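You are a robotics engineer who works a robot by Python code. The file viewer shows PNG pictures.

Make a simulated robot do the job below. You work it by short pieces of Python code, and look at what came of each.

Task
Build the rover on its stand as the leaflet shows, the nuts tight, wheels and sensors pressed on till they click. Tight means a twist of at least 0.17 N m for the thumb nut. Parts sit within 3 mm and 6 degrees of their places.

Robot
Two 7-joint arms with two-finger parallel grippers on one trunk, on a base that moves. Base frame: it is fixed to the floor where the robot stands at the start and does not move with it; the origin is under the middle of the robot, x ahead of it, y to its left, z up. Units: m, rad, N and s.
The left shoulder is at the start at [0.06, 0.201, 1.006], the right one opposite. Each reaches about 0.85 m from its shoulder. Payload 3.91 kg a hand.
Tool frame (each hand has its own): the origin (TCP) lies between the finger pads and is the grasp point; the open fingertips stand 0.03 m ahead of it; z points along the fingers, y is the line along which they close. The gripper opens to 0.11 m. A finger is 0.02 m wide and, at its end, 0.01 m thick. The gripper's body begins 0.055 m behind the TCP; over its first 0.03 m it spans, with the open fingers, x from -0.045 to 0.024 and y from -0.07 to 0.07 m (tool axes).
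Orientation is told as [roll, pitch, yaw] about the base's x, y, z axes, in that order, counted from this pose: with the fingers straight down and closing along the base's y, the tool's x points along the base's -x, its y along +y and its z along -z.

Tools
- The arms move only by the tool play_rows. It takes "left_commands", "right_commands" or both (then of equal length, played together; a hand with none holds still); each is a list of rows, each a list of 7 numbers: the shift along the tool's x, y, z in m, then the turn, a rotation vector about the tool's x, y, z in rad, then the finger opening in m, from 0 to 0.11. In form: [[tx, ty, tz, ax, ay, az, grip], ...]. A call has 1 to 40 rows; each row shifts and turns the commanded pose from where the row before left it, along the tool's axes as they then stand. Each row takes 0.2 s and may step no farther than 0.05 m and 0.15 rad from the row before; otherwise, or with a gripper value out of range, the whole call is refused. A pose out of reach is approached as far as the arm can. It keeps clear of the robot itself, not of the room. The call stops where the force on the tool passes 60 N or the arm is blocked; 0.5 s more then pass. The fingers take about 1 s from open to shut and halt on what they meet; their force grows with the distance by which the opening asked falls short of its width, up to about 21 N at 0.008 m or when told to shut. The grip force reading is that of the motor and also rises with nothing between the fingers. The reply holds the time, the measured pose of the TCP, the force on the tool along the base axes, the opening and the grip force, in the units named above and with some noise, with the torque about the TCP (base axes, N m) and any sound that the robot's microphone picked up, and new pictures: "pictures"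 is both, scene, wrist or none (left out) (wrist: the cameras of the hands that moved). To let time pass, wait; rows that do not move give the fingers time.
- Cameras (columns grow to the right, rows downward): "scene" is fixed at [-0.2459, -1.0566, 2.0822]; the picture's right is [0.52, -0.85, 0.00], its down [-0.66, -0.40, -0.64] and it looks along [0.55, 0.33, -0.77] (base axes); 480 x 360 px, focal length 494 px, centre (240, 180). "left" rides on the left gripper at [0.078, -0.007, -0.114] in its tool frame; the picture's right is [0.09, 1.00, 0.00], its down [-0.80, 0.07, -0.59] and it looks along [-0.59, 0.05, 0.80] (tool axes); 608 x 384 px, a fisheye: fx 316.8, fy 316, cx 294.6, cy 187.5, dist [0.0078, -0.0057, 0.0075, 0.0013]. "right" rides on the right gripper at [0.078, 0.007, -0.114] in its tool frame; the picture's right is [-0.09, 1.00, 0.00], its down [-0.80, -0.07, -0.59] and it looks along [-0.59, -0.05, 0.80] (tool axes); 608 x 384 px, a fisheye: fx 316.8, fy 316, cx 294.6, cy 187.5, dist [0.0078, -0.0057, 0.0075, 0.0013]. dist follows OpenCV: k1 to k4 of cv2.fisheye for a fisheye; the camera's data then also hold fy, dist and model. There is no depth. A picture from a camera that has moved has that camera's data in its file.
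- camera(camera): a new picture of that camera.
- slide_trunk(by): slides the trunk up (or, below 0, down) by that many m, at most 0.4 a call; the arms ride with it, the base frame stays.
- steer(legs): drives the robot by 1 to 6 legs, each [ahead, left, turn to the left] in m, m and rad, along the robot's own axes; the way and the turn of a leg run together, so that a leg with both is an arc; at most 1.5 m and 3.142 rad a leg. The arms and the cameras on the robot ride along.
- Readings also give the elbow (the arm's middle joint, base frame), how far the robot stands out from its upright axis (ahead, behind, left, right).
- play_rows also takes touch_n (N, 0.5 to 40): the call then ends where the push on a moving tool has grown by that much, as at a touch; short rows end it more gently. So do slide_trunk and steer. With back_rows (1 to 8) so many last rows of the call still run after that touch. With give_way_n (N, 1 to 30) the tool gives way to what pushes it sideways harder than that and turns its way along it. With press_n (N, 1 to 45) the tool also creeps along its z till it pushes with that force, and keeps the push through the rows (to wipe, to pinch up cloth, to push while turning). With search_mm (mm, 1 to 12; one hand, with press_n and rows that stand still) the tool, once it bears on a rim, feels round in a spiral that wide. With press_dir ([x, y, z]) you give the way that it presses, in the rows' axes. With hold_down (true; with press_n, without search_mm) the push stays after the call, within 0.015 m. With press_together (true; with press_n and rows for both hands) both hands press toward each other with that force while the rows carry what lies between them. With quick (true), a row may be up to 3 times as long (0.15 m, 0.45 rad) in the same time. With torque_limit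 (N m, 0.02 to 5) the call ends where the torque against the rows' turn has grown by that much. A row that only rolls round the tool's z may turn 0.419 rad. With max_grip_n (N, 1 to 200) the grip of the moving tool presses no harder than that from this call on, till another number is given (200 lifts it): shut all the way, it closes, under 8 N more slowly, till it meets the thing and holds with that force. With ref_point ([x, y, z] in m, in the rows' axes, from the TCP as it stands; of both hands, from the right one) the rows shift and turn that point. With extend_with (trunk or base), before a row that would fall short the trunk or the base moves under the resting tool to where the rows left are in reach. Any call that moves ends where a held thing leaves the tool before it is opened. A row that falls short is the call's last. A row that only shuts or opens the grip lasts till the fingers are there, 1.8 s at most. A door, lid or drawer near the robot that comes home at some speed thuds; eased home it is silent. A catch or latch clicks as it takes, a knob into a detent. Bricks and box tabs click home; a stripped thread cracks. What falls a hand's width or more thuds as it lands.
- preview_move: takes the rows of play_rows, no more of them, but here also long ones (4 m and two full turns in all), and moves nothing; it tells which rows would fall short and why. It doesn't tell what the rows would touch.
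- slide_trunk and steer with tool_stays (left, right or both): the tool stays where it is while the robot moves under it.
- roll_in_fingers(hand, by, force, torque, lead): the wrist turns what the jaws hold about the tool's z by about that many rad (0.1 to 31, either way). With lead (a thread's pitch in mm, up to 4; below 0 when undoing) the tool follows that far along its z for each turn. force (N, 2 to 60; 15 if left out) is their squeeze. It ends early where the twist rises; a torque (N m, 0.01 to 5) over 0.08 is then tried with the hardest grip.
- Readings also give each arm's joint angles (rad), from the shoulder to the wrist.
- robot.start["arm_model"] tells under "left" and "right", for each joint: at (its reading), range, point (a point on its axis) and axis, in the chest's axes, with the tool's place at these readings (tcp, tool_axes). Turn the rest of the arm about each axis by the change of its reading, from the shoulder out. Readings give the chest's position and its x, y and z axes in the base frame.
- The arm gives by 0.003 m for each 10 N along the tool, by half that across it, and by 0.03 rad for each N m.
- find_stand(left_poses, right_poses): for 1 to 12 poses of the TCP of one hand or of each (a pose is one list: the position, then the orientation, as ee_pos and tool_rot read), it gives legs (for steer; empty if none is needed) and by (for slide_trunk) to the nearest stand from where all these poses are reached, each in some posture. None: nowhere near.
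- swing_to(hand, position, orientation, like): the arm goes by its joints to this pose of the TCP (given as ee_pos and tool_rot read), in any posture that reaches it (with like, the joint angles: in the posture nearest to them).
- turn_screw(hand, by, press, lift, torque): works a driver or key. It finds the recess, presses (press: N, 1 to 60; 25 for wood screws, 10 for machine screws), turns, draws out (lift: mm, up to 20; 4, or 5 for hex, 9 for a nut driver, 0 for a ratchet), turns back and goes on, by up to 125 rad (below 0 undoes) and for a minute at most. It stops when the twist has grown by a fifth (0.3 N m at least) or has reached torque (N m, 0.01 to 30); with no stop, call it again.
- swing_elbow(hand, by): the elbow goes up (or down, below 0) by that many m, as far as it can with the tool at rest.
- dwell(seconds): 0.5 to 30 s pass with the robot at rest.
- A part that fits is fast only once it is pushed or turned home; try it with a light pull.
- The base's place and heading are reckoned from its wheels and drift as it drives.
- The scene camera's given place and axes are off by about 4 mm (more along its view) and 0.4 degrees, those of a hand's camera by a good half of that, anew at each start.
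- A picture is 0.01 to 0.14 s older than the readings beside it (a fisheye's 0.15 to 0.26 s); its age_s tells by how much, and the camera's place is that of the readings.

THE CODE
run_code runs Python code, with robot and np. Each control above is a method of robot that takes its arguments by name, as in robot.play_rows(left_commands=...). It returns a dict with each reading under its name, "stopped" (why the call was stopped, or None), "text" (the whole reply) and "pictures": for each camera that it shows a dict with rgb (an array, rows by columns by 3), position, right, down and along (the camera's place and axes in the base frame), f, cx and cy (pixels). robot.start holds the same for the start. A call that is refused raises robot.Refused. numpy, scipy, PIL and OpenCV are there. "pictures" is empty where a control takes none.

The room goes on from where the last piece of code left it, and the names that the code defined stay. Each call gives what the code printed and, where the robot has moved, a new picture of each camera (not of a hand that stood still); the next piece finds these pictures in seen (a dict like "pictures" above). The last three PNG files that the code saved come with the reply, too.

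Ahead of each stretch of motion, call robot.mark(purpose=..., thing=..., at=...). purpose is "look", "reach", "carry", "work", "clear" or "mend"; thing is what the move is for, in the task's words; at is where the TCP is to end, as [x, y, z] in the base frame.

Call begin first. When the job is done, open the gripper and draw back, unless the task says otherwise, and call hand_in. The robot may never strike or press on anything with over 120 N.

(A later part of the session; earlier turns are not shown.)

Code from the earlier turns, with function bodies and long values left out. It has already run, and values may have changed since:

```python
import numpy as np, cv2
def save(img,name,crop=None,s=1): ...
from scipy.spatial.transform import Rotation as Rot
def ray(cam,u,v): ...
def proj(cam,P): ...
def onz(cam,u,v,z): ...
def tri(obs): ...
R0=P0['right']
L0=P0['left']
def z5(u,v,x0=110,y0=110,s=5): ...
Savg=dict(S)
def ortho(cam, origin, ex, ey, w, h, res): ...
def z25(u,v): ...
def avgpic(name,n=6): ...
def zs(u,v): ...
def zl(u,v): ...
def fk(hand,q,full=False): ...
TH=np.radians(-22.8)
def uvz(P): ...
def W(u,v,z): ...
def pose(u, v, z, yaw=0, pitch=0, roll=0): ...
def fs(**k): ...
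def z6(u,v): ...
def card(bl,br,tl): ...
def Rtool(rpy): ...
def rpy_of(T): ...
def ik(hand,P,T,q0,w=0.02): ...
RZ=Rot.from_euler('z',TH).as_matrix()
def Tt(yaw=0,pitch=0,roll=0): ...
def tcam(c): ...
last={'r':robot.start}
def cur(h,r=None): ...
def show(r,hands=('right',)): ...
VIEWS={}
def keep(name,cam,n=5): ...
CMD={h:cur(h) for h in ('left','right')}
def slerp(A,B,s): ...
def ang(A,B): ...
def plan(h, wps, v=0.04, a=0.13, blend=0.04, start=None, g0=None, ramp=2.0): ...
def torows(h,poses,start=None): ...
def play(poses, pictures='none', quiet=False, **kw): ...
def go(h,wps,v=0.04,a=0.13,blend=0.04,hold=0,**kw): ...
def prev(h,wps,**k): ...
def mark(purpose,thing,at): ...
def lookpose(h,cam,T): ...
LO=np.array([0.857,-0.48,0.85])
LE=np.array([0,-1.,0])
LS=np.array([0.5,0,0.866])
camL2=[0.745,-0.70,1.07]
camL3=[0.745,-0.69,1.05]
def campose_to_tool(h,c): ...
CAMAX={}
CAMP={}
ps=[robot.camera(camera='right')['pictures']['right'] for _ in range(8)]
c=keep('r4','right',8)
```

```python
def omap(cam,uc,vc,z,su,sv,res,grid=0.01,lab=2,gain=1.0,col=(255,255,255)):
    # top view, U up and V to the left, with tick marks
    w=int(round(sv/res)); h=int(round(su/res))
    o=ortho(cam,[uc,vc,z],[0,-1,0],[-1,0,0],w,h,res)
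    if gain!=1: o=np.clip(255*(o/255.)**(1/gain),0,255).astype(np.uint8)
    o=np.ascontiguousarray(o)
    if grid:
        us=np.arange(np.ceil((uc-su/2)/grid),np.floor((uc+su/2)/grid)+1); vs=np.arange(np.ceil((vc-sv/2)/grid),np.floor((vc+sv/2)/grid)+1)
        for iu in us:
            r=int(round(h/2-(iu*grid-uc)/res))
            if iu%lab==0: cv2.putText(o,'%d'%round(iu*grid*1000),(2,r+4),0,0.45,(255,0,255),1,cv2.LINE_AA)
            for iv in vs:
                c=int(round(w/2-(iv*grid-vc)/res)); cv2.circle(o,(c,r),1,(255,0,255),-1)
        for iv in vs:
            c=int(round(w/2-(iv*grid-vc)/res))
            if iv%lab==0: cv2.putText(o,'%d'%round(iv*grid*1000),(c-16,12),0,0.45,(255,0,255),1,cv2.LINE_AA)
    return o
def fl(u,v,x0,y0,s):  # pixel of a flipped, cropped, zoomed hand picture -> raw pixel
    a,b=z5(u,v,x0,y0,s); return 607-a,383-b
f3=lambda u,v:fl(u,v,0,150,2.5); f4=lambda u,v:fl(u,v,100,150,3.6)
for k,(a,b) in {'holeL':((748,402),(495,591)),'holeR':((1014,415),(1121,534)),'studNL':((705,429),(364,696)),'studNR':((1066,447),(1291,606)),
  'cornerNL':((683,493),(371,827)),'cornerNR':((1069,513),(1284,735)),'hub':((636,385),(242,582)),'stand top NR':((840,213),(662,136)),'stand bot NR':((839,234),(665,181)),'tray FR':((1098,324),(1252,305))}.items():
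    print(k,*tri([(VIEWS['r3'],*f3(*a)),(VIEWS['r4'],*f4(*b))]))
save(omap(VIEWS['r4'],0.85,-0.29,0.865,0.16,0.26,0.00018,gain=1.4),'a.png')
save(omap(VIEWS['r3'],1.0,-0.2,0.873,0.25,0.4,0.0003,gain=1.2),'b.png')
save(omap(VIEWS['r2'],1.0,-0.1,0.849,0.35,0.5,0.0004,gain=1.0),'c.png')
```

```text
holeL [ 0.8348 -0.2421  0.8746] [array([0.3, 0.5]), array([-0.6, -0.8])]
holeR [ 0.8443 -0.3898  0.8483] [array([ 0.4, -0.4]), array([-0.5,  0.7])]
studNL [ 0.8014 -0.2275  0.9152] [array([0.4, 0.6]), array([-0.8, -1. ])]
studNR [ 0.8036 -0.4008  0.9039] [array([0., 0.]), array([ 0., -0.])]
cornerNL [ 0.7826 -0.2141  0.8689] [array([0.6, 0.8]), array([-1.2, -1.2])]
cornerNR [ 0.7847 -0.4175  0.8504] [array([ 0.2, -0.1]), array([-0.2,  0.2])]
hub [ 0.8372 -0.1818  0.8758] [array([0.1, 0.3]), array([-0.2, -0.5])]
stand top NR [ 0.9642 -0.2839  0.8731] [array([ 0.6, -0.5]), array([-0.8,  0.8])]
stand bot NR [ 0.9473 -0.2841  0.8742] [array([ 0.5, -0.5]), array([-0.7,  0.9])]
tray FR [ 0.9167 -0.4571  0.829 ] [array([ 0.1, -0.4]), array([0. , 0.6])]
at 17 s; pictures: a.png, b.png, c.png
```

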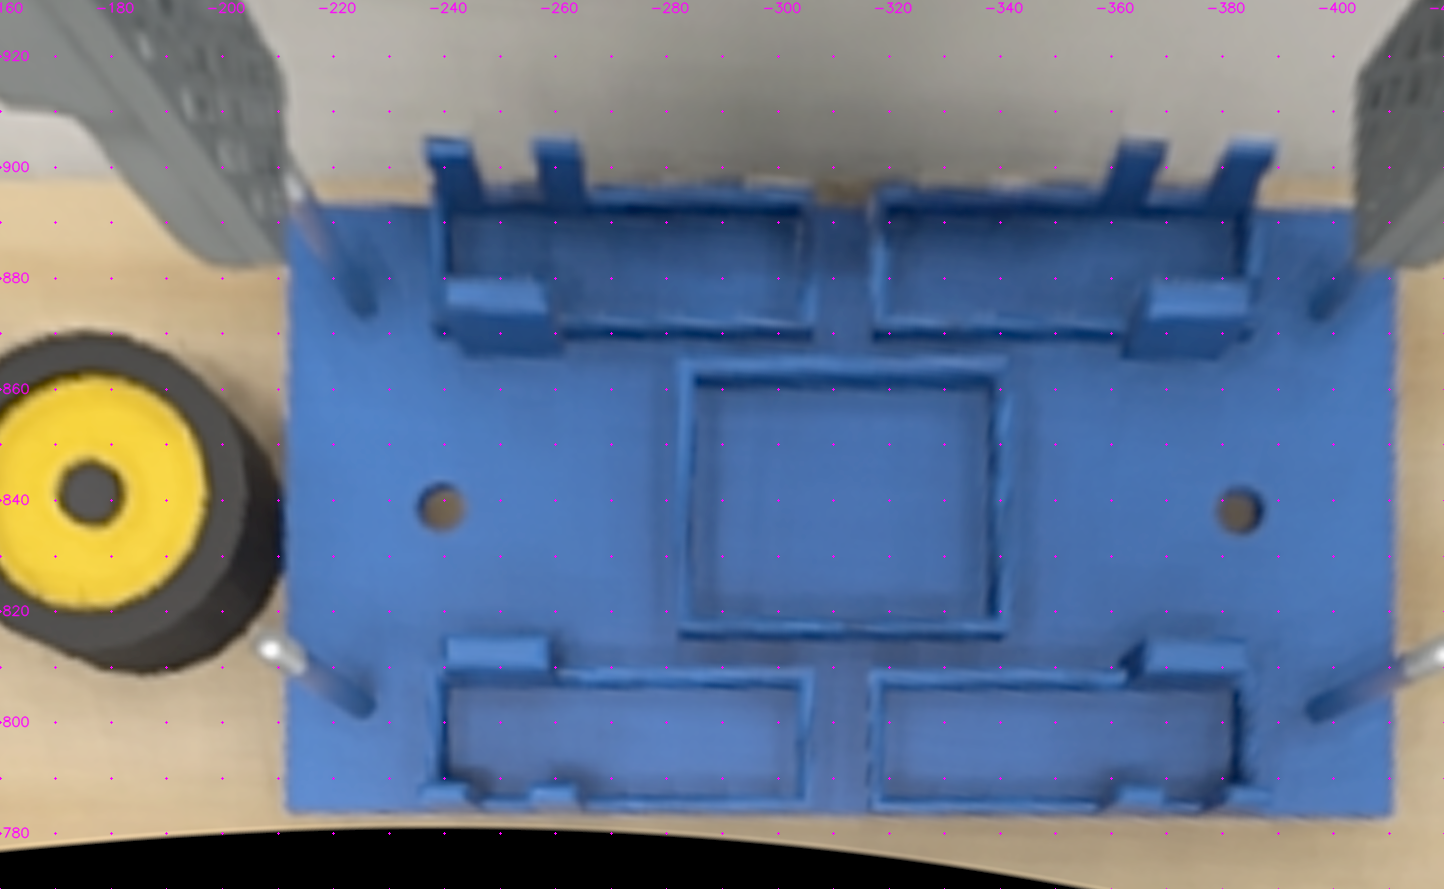

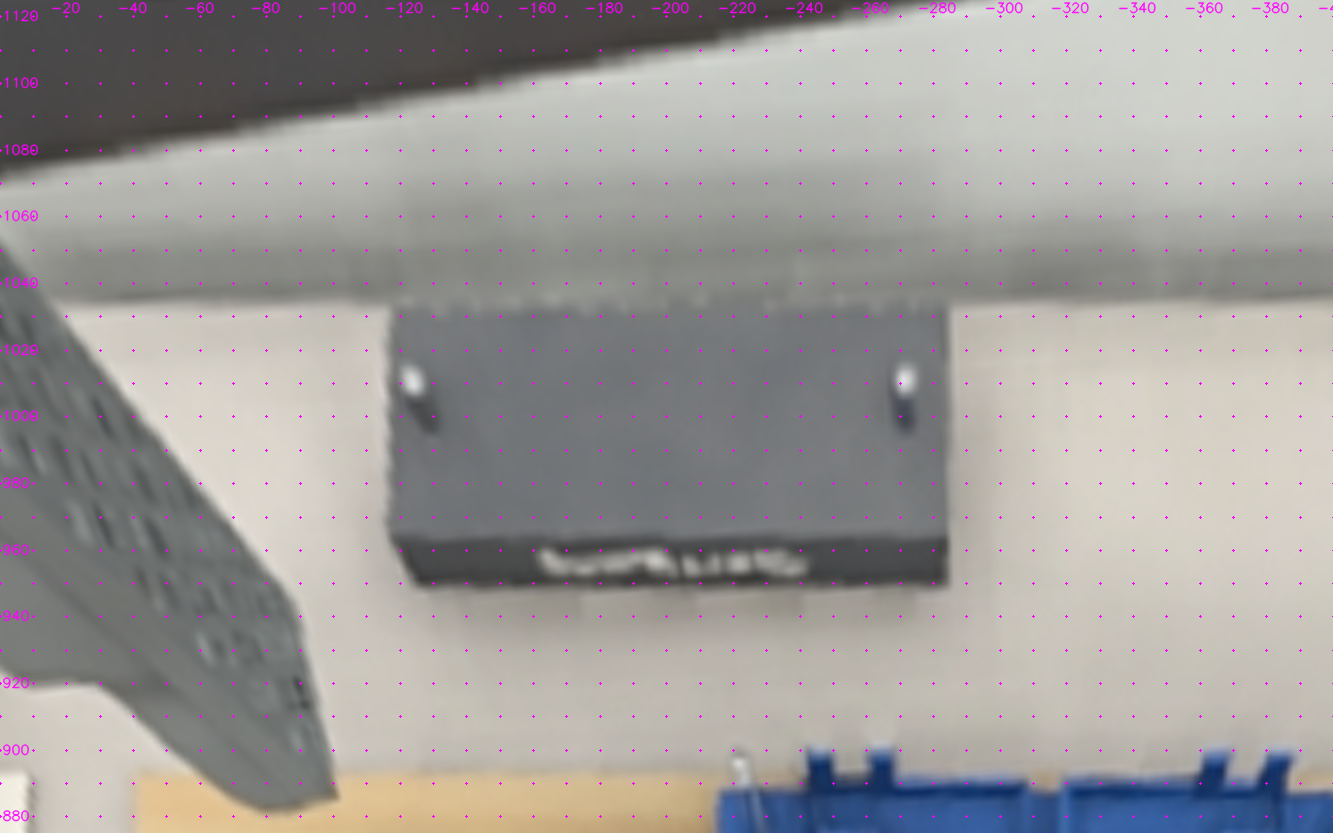

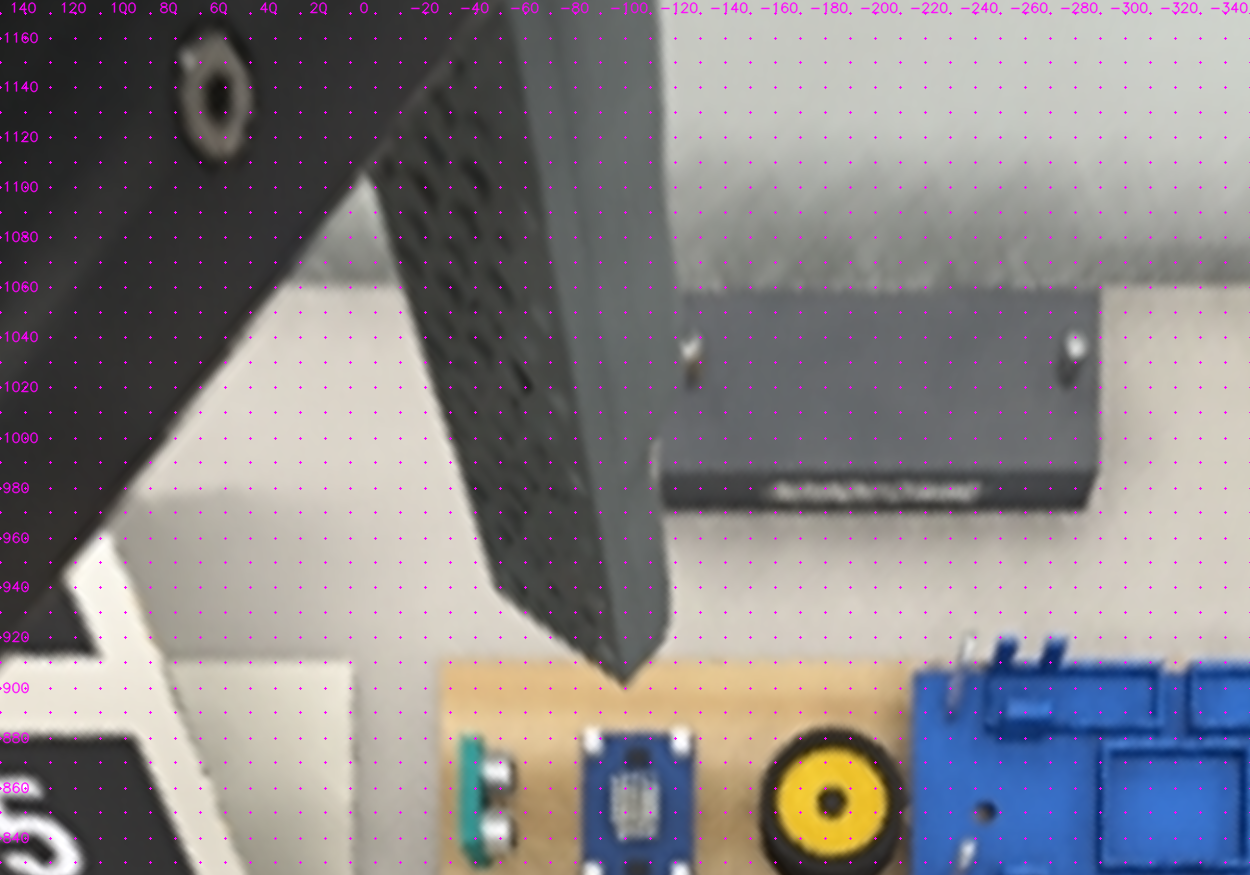

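```python
def settle(n=1):
    rs=[robot.dwell(seconds=0.5) for _ in range(n)]; last['r']=rs[-1]; return rs
def meanpose(h,rs):
    ps=[cur(h,r) for r in rs]; return np.mean([p[0] for p in ps],0),Rot.from_matrix([p[1] for p in ps]).mean().as_matrix()
def snap(name,h='right',n=3):
    # pictures with the robot at rest, with the pose averaged over them
    cs=[];rs=[]
    for i in range(n):
        rs.append(robot.dwell(seconds=0.5)); cs.append(robot.camera(camera=h)['pictures'][h])
    last['r']=rs[-1]
    c=dict(cs[-1]); c['rgb']=np.clip(np.mean([i['rgb'].astype(float) for i in cs],0)+.5,0,255).astype(np.uint8)
    for k in ('position','right','down','along'): c[k]=np.mean([i[k] for i in cs],0)
    c=tcam(c); c['P'],c['T']=meanpose(h,rs); c['hand']=h; c['raw']=cs; c['rs']=rs; c['w']=rs[-1][h+'_width']
    VIEWS[name]=c; return c
c=snap('r4b',n=4)
for r,p in zip(c['rs'],c['raw']):
    P,T=cur('right',r); pc=tcam(p); print(P,np.degrees(rpy_of(T)).round(2),T.T@(pc['position']-P),T.T@pc['along'])
d=np.abs(c['raw'][0]['rgb'].astype(int)-c['raw'][1]['rgb']).mean(); print('noise',d, np.abs(c['rgb'].astype(int)-VIEWS['r4']['rgb']).mean())
g=lambda a:cv2.cvtColor(a[10:150,150:400],cv2.COLOR_RGB2GRAY).astype(np.float32)
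print(cv2.phaseCorrelate(g(c['rgb']),g(VIEWS['r4']['rgb'])),[cv2.phaseCorrelate(g(c['rgb']),g(p['rgb']))[0] for p in c['raw']])
CMD['right']=(c['P'],c['T'])
prev('right',[([0.975,-0.2,0.96],Tt(90)),([0.99,-0.2,0.883],Tt(90))])
```

```text
[ 0.8397 -0.3027  1.0015] [ 0.34 -2.81 -0.18] [ 0.0788  0.0071 -0.1135] [-0.5937 -0.0508  0.8031]
[ 0.8397 -0.3027  1.0015] [ 0.34 -2.81 -0.18] [ 0.0788  0.0071 -0.1135] [-0.5937 -0.0509  0.8031]
[ 0.8397 -0.3026  1.0015] [ 0.34 -2.81 -0.18] [ 0.0788  0.007  -0.1135] [-0.5937 -0.0509  0.8031]
[ 0.8397 -0.3026  1.0015] [ 0.34 -2.81 -0.18] [ 0.0788  0.007  -0.1135] [-0.5937 -0.0509  0.8031]
noise 4.9884697094298245 3.8077128449378654
((-0.9423180310477903, 0.33870896388788196), 0.8679609745873346) [(0.022126322871002913, -0.005553514465788112), (0.010076475930063111, 0.003577404147335983), (-0.006180067331257533, -0.04356779540425748), (-0.004904780264538999, 0.03135286592163311)]
16 every row is in reach
at 19 s; pictures: scene
```

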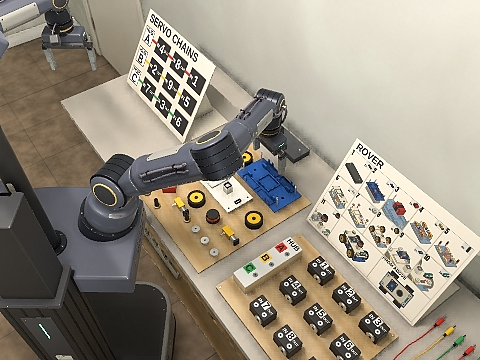

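```python
def snap(name,h='right',n=5):
    r=robot.dwell(seconds=0.5); last['r']=r
    c=tcam(avgpic(h,n)); c['P'],c['T']=cur(h,r); c['hand']=h; c['w']=r[h+'_width']; c['q']=np.array(r[h+'_joint angles']); VIEWS[name]=c
    return c
VIEWS['r4b']['q']=np.array(last['r']['right_joint angles'])
mark('reach','the stand',[0.99,-0.2,0.883])
go('right',[([0.975,-0.21,0.965],Tt(90),0.10)])
c=snap('s1')
print(c['T'].T@(c['position']-c['P']),c['T'].T@c['along'])
save(c['rgb'][::-1,::-1],'a.png',(0,150,608,384),2.5)
save(omap(c,0.98,-0.2,0.873,0.26,0.36,0.00025,gain=1.3),'b.png')
```

```text
right aim [ 0.975 -0.21   0.965] err mm [ 0.9 -1.4  0.2] deg [-0.4  -0.17 -0.05]
right P [ 0.9759 -0.2114  0.9652] rpy [-0.2  0.4 90. ] F [-0.1  0.1 -0.1] M [-0.01  0.05  0.01] w 0.0999 g 0.1 q [-1.81 -1.01 -1.84  0.97 -1.29  1.54 -1.06]
t 22.5 ["right joints allow a turn about the tool's z of: [4.189, -1.92]"]
[ 0.0759  0.0087 -0.1145] [-0.5922 -0.0514  0.8042]
at 23 s; pictures: scene, right, a.png, b.png
```

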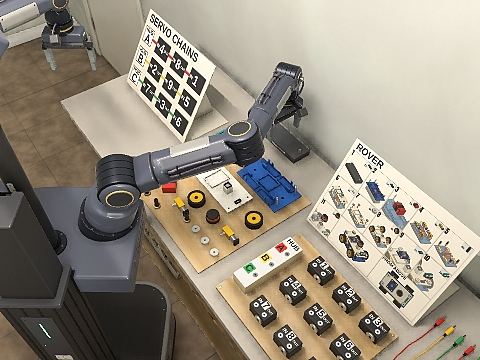

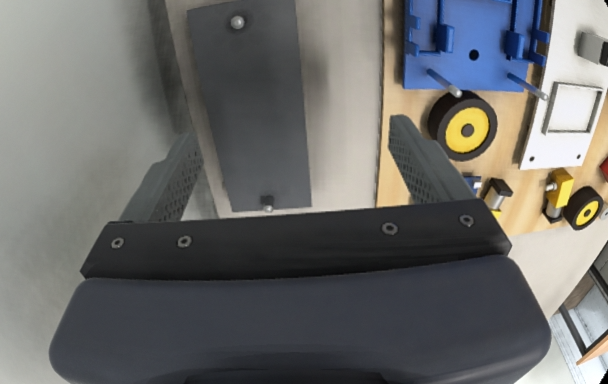

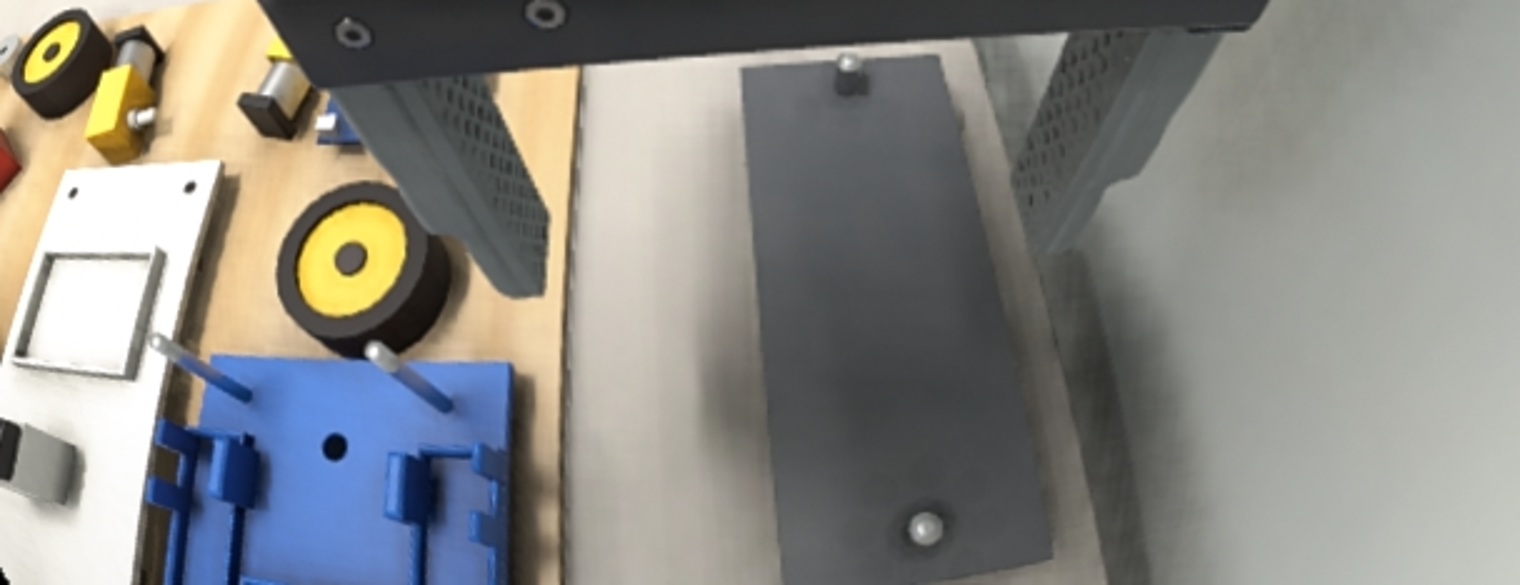

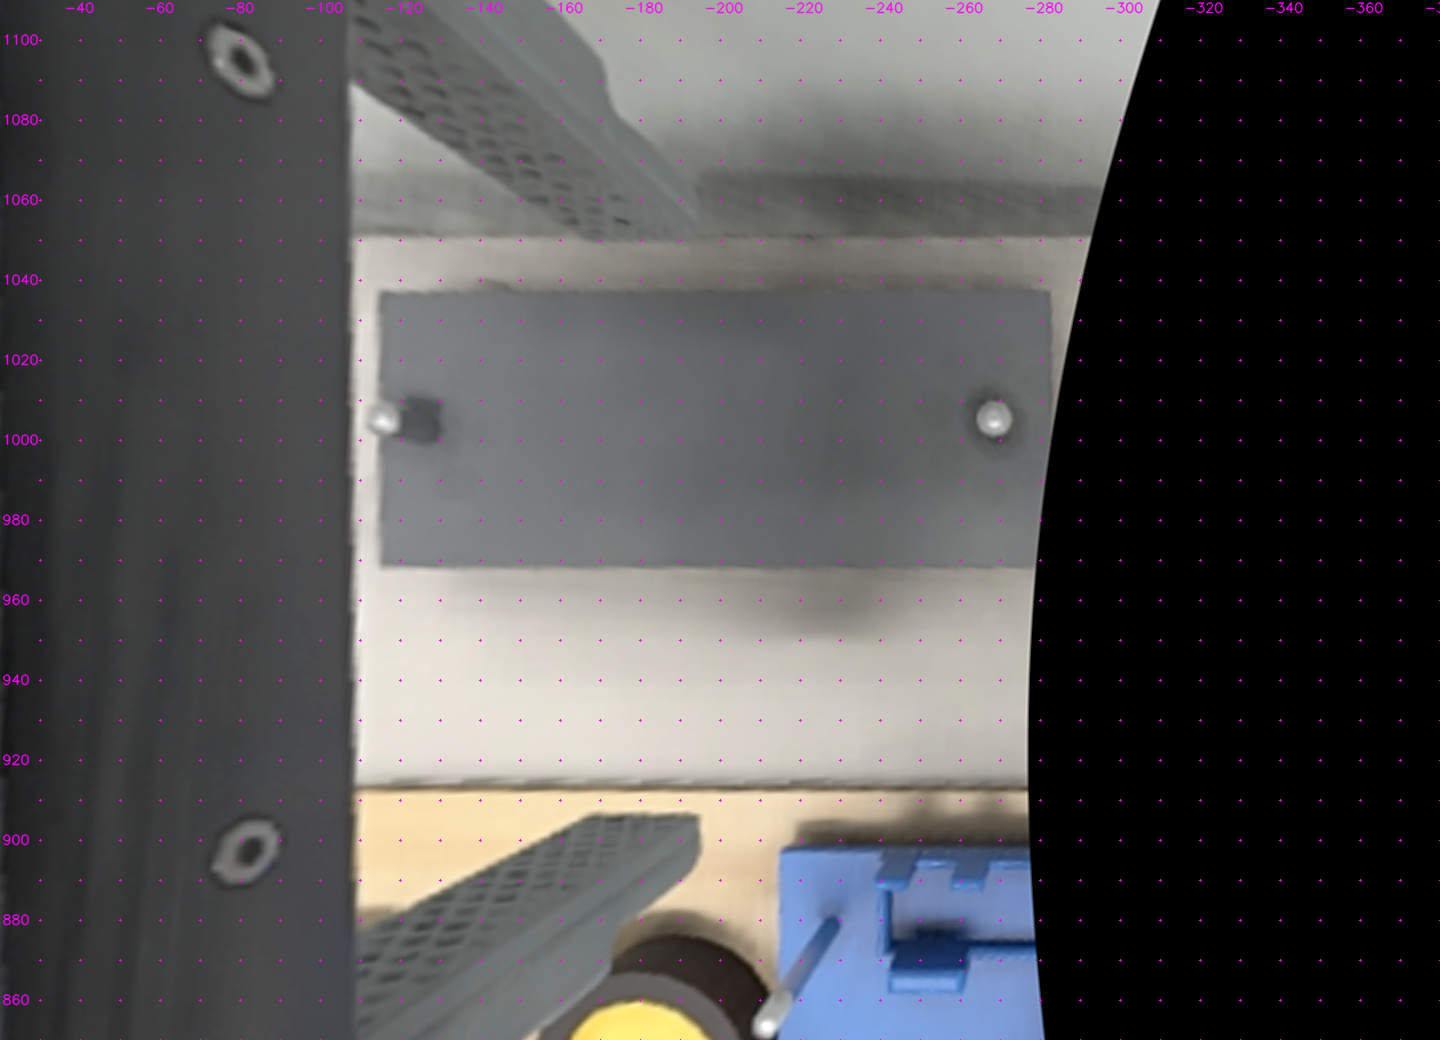

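```python
def sync(h): CMD[h]=cur(h)
def grip(h,w,hold=0,**kw):
    P,T=CMD[h]; return play({h:[(P,T,w)]*(1+hold)},**kw)
sync('right')
go('right',[([0.995,-0.199,0.93],Tt(90)),([0.995,-0.199,0.915],Tt(90))],v=0.025,blend=0.01)
sync('right')
r=go('right',[([0.995,-0.199,0.884],Tt(90))],v=0.01,touch_n=8)
if not r['stopped']:
    r=grip('right',0.0)
    r=robot.dwell(seconds=0.5); show(r)
```

```text
right aim [ 0.995 -0.199  0.915] err mm [-1.1  1.8 -1. ] deg [0.17 0.   0.41]
right P [ 0.9939 -0.1972  0.914 ] rpy [-0.  -0.2 90.4] F [ 1.   0.4 -0.4] M [0.01 0.06 0.02] w 0.0999 g 0.0 q [-1.88 -1.12 -1.89  0.87 -1.34  1.48 -1.09]
t 24.3 ["right joints allow a turn about the tool's z of: [4.189, -1.92]"]
right aim [ 0.995 -0.199  0.884] err mm [-0.4  1.3  1.3] deg [ 0.06 -0.11 -0.22]
right P [ 0.9946 -0.1977  0.8853] rpy [-0.1 -0.1 89.8] F [-0.2  0.6  0.2] M [ 0.   -0.01  0.05] w 0.0999 g 0.1 q [-1.88 -1.16 -1.91  0.85 -1.36  1.44 -1.09]
t 26.6 ["right joints allow a turn about the tool's z of: [4.189, -1.92]"]
right aim [ 0.995 -0.199  0.884] err mm [-3.2  1.3  0.4] deg [-0.06  0.4  -0.28]
right P [ 0.9918 -0.1977  0.8844] rpy [ 0.4  0.1 89.7] F [-8.   1.4  1.8] M [-0.    0.16 -0.05] w 0.0705 g 21.2 q [-1.88 -1.16 -1.91  0.86 -1.36  1.45 -1.09]
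t 28.0 ["right joints allow a turn about the tool's z of: [4.189, -1.92]"]
right P [ 0.9918 -0.1977  0.8844] rpy [ 0.4  0.1 89.7] F [-8.   1.   1.8] M [-0.06  0.12 -0.09] w 0.0704 g 21.3 q [-1.88 -1.16 -1.91  0.86 -1.36  1.45 -1.09]
t 28.5 []
at 29 s; pictures: scene, right
```

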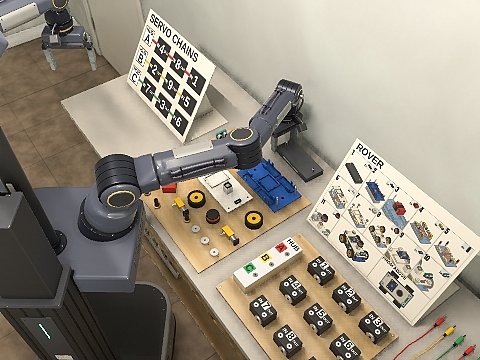

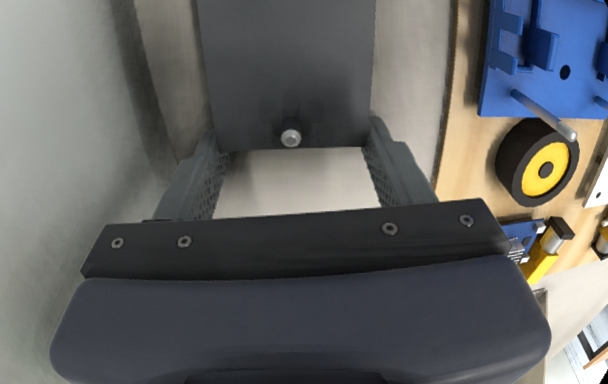

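```python
c=snap('s2')
print(c['T'].T@(c['position']-c['P']),c['T'].T@c['along'])
save(c['rgb'][::-1,::-1],'a.png',(0,150,608,384),2.5)
save(omap(c,0.98,-0.2,0.873,0.26,0.36,0.00025,gain=1.3),'b.png')
s=avgpic('scene',6); save(np.hstack([Savg['rgb'][90:190,240:340],s['rgb'][90:190,240:340]]),'c.png',None,7)
```

```text
[ 0.077   0.006  -0.1132] [-0.5935 -0.0534  0.8032]
at 29 s; pictures: scene, a.png, b.png, c.png
```

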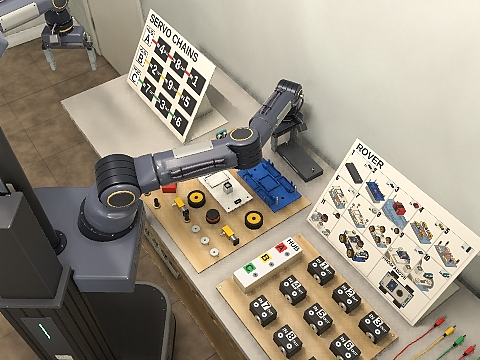

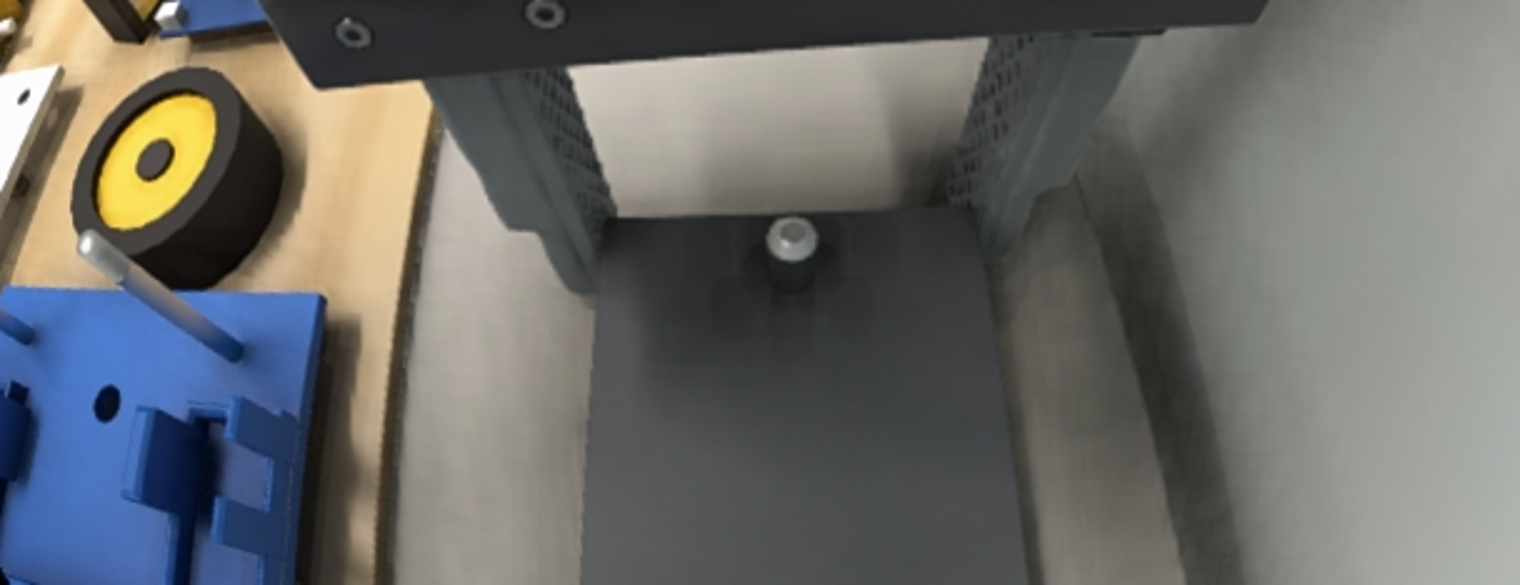

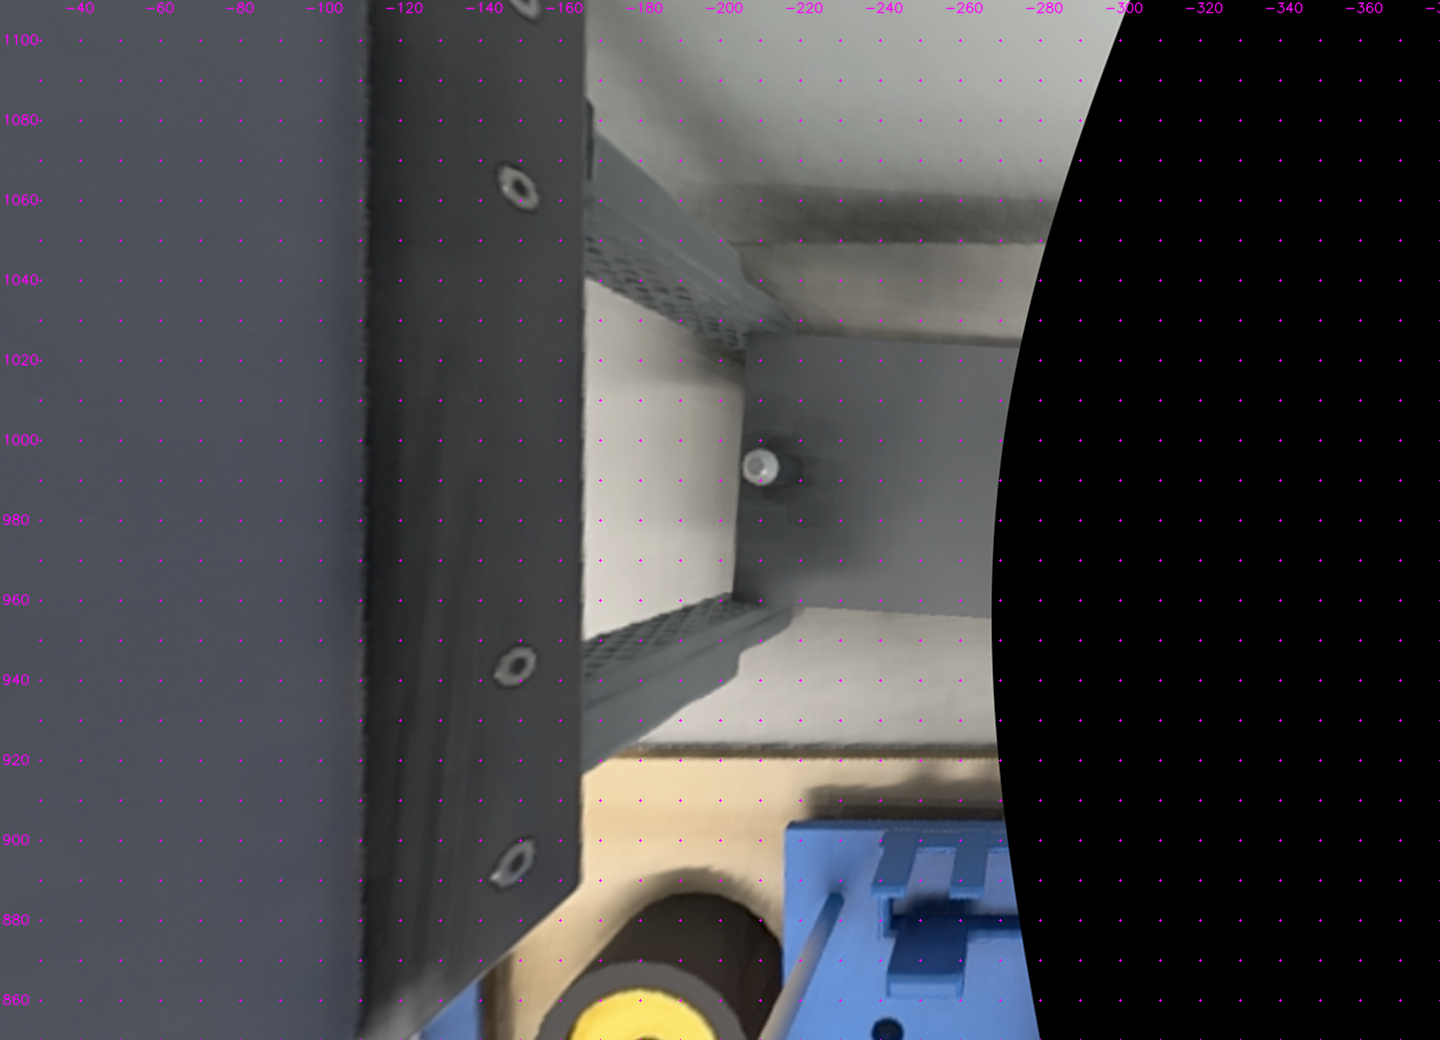

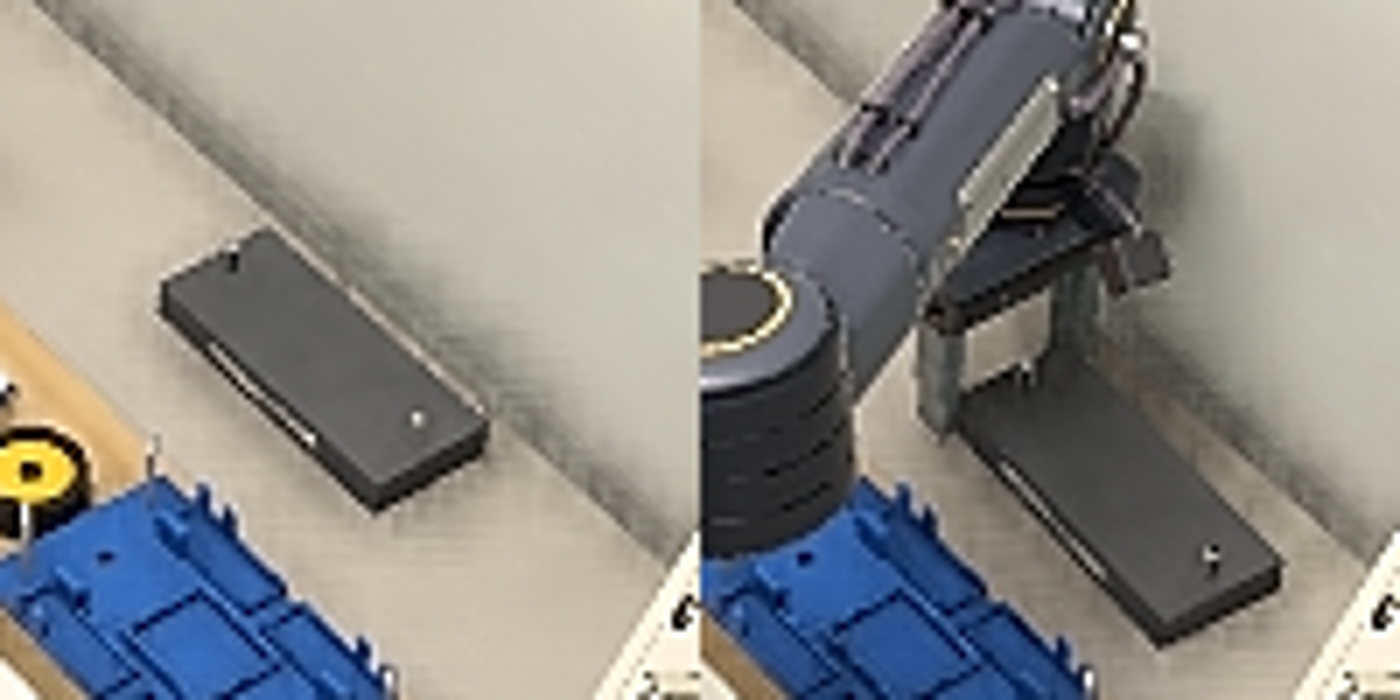

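```python
mark('mend','the stand',[0.988,-0.288,0.884])
grip('right',0.096,quiet=True)
sync('right')
r=go('right',[([0.9875,-0.288,0.8845],Tt(87))],v=0.025)
c=snap('s3')
print(c['T'].T@(c['position']-c['P']),c['T'].T@c['along'])
save(omap(c,0.98,-0.28,0.873,0.2,0.26,0.00025,gain=1.3),'b.png')
```

```text
right aim [ 0.9875 -0.288   0.8845] err mm [ 3.2 -0.4 -0.3] deg [ 0.11 -0.06  0.43]
right P [ 0.9907 -0.2884  0.8842] rpy [-0.1 -0.1 87.4] F [ 0.  -0.3 -0.1] M [ 0.02 -0.06  0.  ] w 0.096 g 0.1 q [-1.72 -1.14 -1.88  0.86 -1.34  1.43 -1.2 ]
t 32.3 ["right joints allow a turn about the tool's z of: [4.363, -1.745]"]
[ 0.0784  0.0072 -0.1132] [-0.5926 -0.0512  0.8039]
at 33 s; pictures: scene, right, b.png
```

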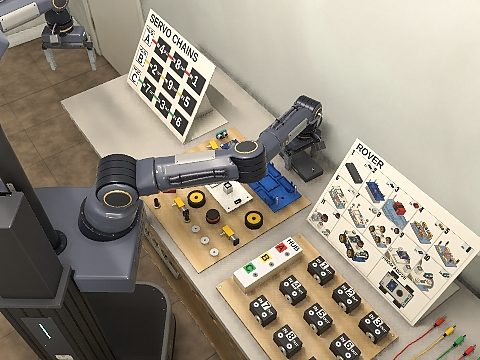

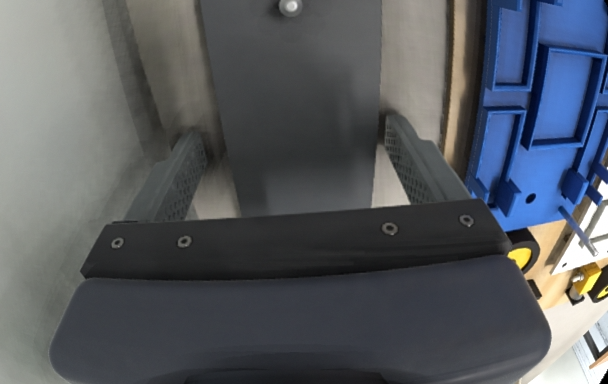

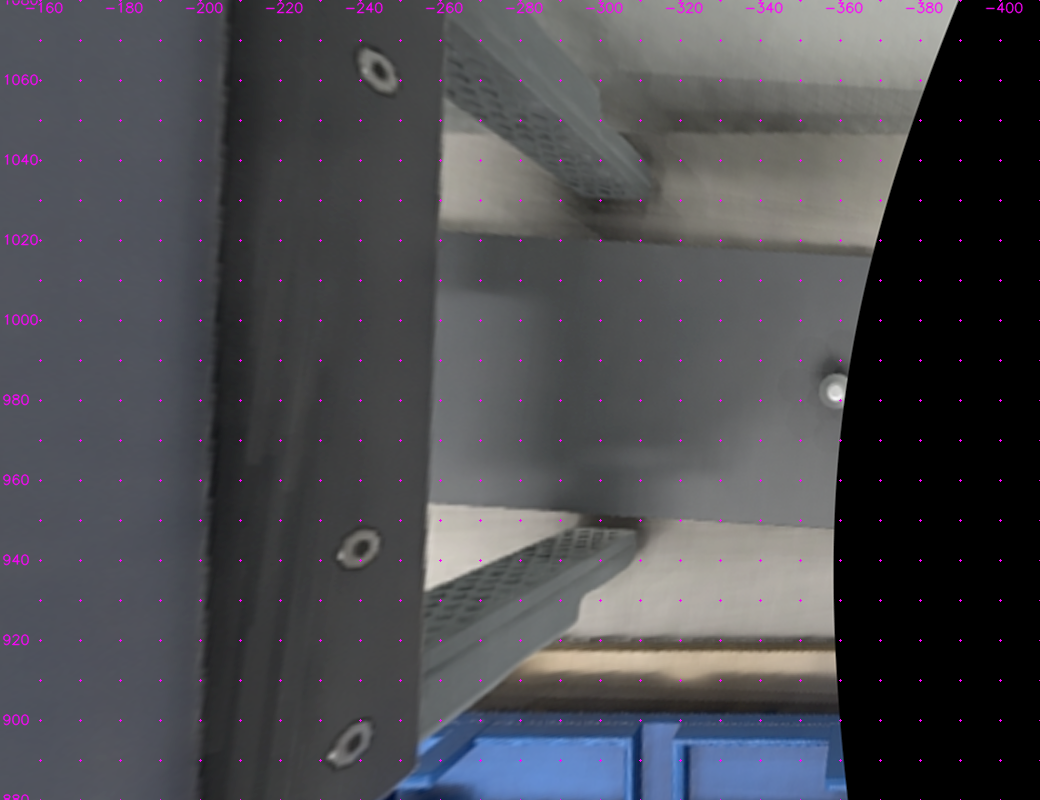

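```python
sync('right'); P,T=CMD['right']
mark('reach','the stand',P+[-0.003,0,0])
play({'right':[(P+[-0.003,0,0],T,0.09),(P+[-0.003,0,0],T,0.0)]})
P,T=CMD['right']
mark('carry','the stand',[0.58,0.13,0.884])
go('right',[(P+[0,0,0.02],T),(P+[-0.01,0,0.05],T)],v=0.015,blend=0.01)
r=robot.dwell(seconds=0.5); show(r)
```

```text
right aim [ 0.9876 -0.2885  0.8842] err mm [-0.8 -1.3 -0.3] deg [ 0.08  0.4  -0.63]
right P [ 0.9868 -0.2897  0.8839] rpy [ 0.2 -0.2 86.8] F [-6.3  0.2  1. ] M [-0.08  0.28 -0.25] w 0.0701 g 20.9 q [-1.71 -1.14 -1.88  0.88 -1.33  1.43 -1.18]
t 34.0 ["right joints allow a turn about the tool's z of: [4.363, -1.745]"]
right aim [ 0.9776 -0.2885  0.9342] err mm [ 1.  -0.4 -2. ] deg [-0.07 -0.17 -0.11]
right P [ 0.9786 -0.2888  0.9322] rpy [-0.3 -0.1 87.3] F [  0.2   0.3 -19.7] M [-0.09  0.01  0.  ] w 0.07 g 21.1 q [-1.66 -1.04 -1.84  0.96 -1.29  1.48 -1.16]
t 35.7 ["right joints allow a turn about the tool's z of: [4.189, -1.745]"]
right P [ 0.9787 -0.2888  0.932 ] rpy [-0.3 -0.1 87.3] F [  0.6   0.  -20.6] M [-0.04  0.01  0.04] w 0.07 g 20.1 q [-1.66 -1.04 -1.84  0.96 -1.29  1.48 -1.16]
t 36.2 []
at 36 s; pictures: scene, right
```

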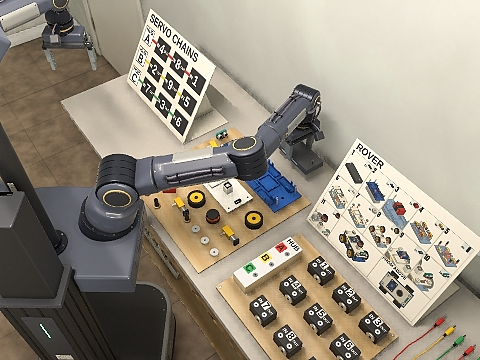

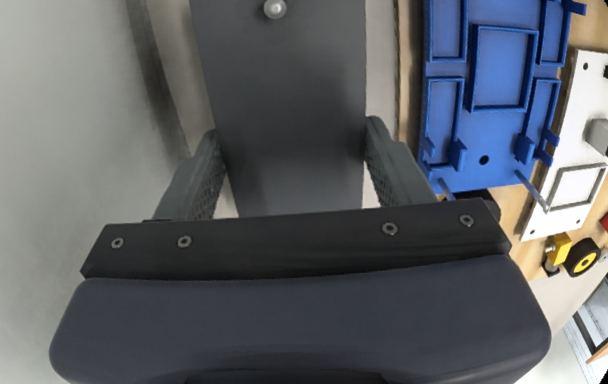

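```python
a=snap('s4'); r=robot.dwell(seconds=2.0); b=snap('s5')
g=lambda im,y0,y1,x0,x1:cv2.cvtColor(im[y0:y1,x0:x1],cv2.COLOR_RGB2GRAY).astype(np.float32)
print(cv2.phaseCorrelate(g(a['rgb'],0,32,255,295),g(b['rgb'],0,32,255,295)))
for c in (a,b): print(c['P'],c['T'].T@(c['position']-c['P']),c['T'].T@c['along'])
save(np.vstack([VIEWS['s3']['rgb'][:230,130:450],a['rgb'][:230,130:450],b['rgb'][:230,130:450]]),'a.png',None,2)
def chest(r=None):
    r=r or last['r']; return RZ.T@np.array(r['chest position']),RZ.T@np.array(r['chest axes']).T
def fkw(h,q,r=None):
    cp,cR=chest(r); p,t=fk(h,q); return cp+cR@p,cR@t
p,t=fkw('right',last['r']['right_joint angles']); print(p,np.degrees(rpy_of(t)),cur('right')[0],chest())
sync('left')
cp,cR=chest(); park=cp+cR@np.array([0.27,0.40,0.10]); print(park)
prev('left',[(park,Tt(53+20))])
```

```text
((-0.08387431241270704, 0.6988432145264643), 0.8990188706666231)
[ 0.9787 -0.2888  0.9319] [ 0.0777  0.0072 -0.1143] [-0.5926 -0.052   0.8038]
[ 0.9787 -0.2888  0.9318] [ 0.0777  0.0072 -0.1144] [-0.5926 -0.0521  0.8038]
[ 0.9768 -0.289   0.9343] [-0.3433 -0.1976 87.3315] [ 0.9787 -0.2888  0.9318] (array([ 0.2083, -0.1505,  1.1071]), array([[ 0.5993, -0.8005,  0.0041],
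       [ 0.8005,  0.5993, -0.0002],
       [-0.0023,  0.0034,  1.    ]]))
[0.0503 0.3053 1.2078]
14 every row is in reach
at 39 s; pictures: scene, a.png
```

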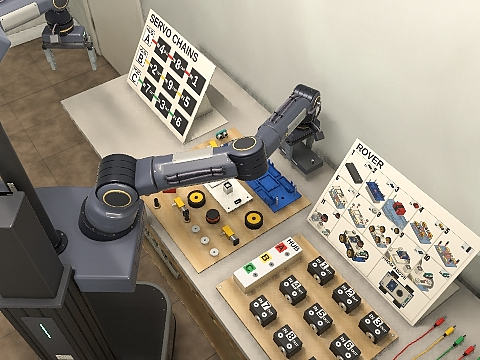

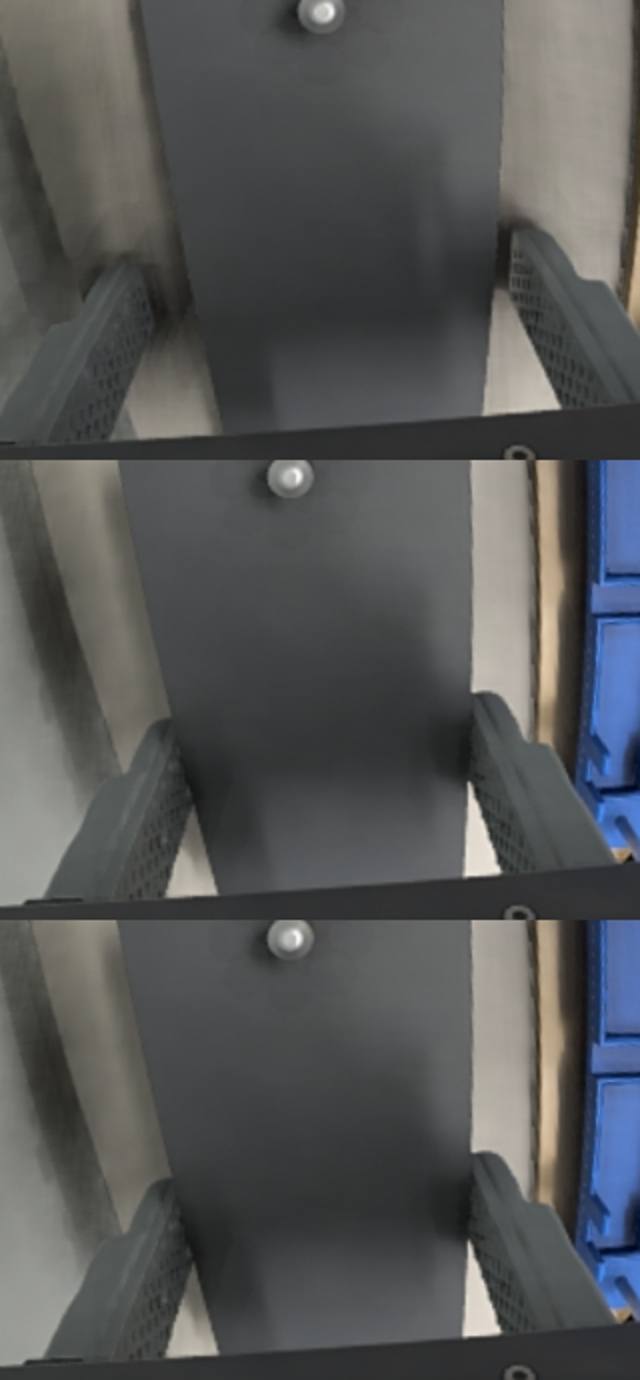

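```python
def edge(im,row,c0,c1):
    p=im[row-3:row+4,c0:c1].astype(float).mean((0,2)); d=np.abs(np.gradient(p)); i=np.argmax(d); w=d[max(i-2,0):i+3]; return c0+(np.arange(max(i-2,0),i+3)[:len(w)]*w).sum()/w.sum()
for n in ('s3','s4','s5'):
    im=VIEWS[n]['rgb']; o=0 if n!='s3' else 14
    print(n,[(round(edge(im,r,183+o+int(r*0.17),205+o+int(r*0.17)),2),round(edge(im,r,355+o,375+o),2)) for r in (10,50,90)],VIEWS[n]['w'])
```

```text
s3 [(np.float64(201.05), np.float64(381.61)), (np.float64(207.95), np.float64(381.03)), (np.float64(212.59), np.float64(379.39))] 0.096
s4 [(np.float64(189.89), np.float64(364.92)), (np.float64(191.66), np.float64(365.8)), (np.float64(206.15), np.float64(365.59))] 0.07
s5 [(np.float64(189.36), np.float64(365.19)), (np.float64(197.03), np.float64(365.88)), (np.float64(206.15), np.float64(365.44))] 0.07
at 39 s; pictures: none, as the robot has not moved
```

```python
def base(r=None):
    x,y,h=(r or last['r'])['robot x, y, heading']; return uvz([x,y,0]),h-TH
B0,H0=base(); B1=np.array([0.13,0.0,0]); H1=np.radians(30)
Rz=lambda a:Rot.from_euler('z',a).as_matrix()
def to_now(P,T): M=Rz(H0-H1); return B0+M@(np.asarray(P)-B1),M@T
TLp=Tt(-90,-60); PLp=lookpose('left',[0.575,0.45,1.0],TLp); print(PLp)
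Pl,Tl=to_now(PLp,TLp); print(Pl,np.degrees(rpy_of(Tl)))
sync('left'); 
wl=[(Pl+[-0.02,0,0.12],slerp(CMD['left'][1],Tl,0.6)),(Pl,Tl)]
prev('left',wl)
wr=[([0.965,-0.28,0.975],Tt(85)),([0.64,-0.10,0.975],Tt(35)),([0.575,0.10,0.955],Tt(0)),([0.575,0.10,0.90],Tt(0))]
prev('right',wr,v=0.032)
print(robot.find_stand(left_poses=[list(RZ@Pl)+list(rpy_of(RZ@Tl))])['text'])
```

```text
[0.582  0.3123 1.0105]
[0.4976 0.3144 1.0105] [  0.     -60.     -67.0051]
20 every row is in reach
23 right hand would fall short: row 19, 20, 21 (row 19: joint 1 at its end (1 is at the shoulder); short by 0.005 m and 0.0 rad; another posture of the arm reaches the last pose; with extend_with the robot looks for a place from which the rows are in reach)
legs: [[0.075, 0.15, 0.0]]
by: 0.0
at 39 s; pictures: scene
```

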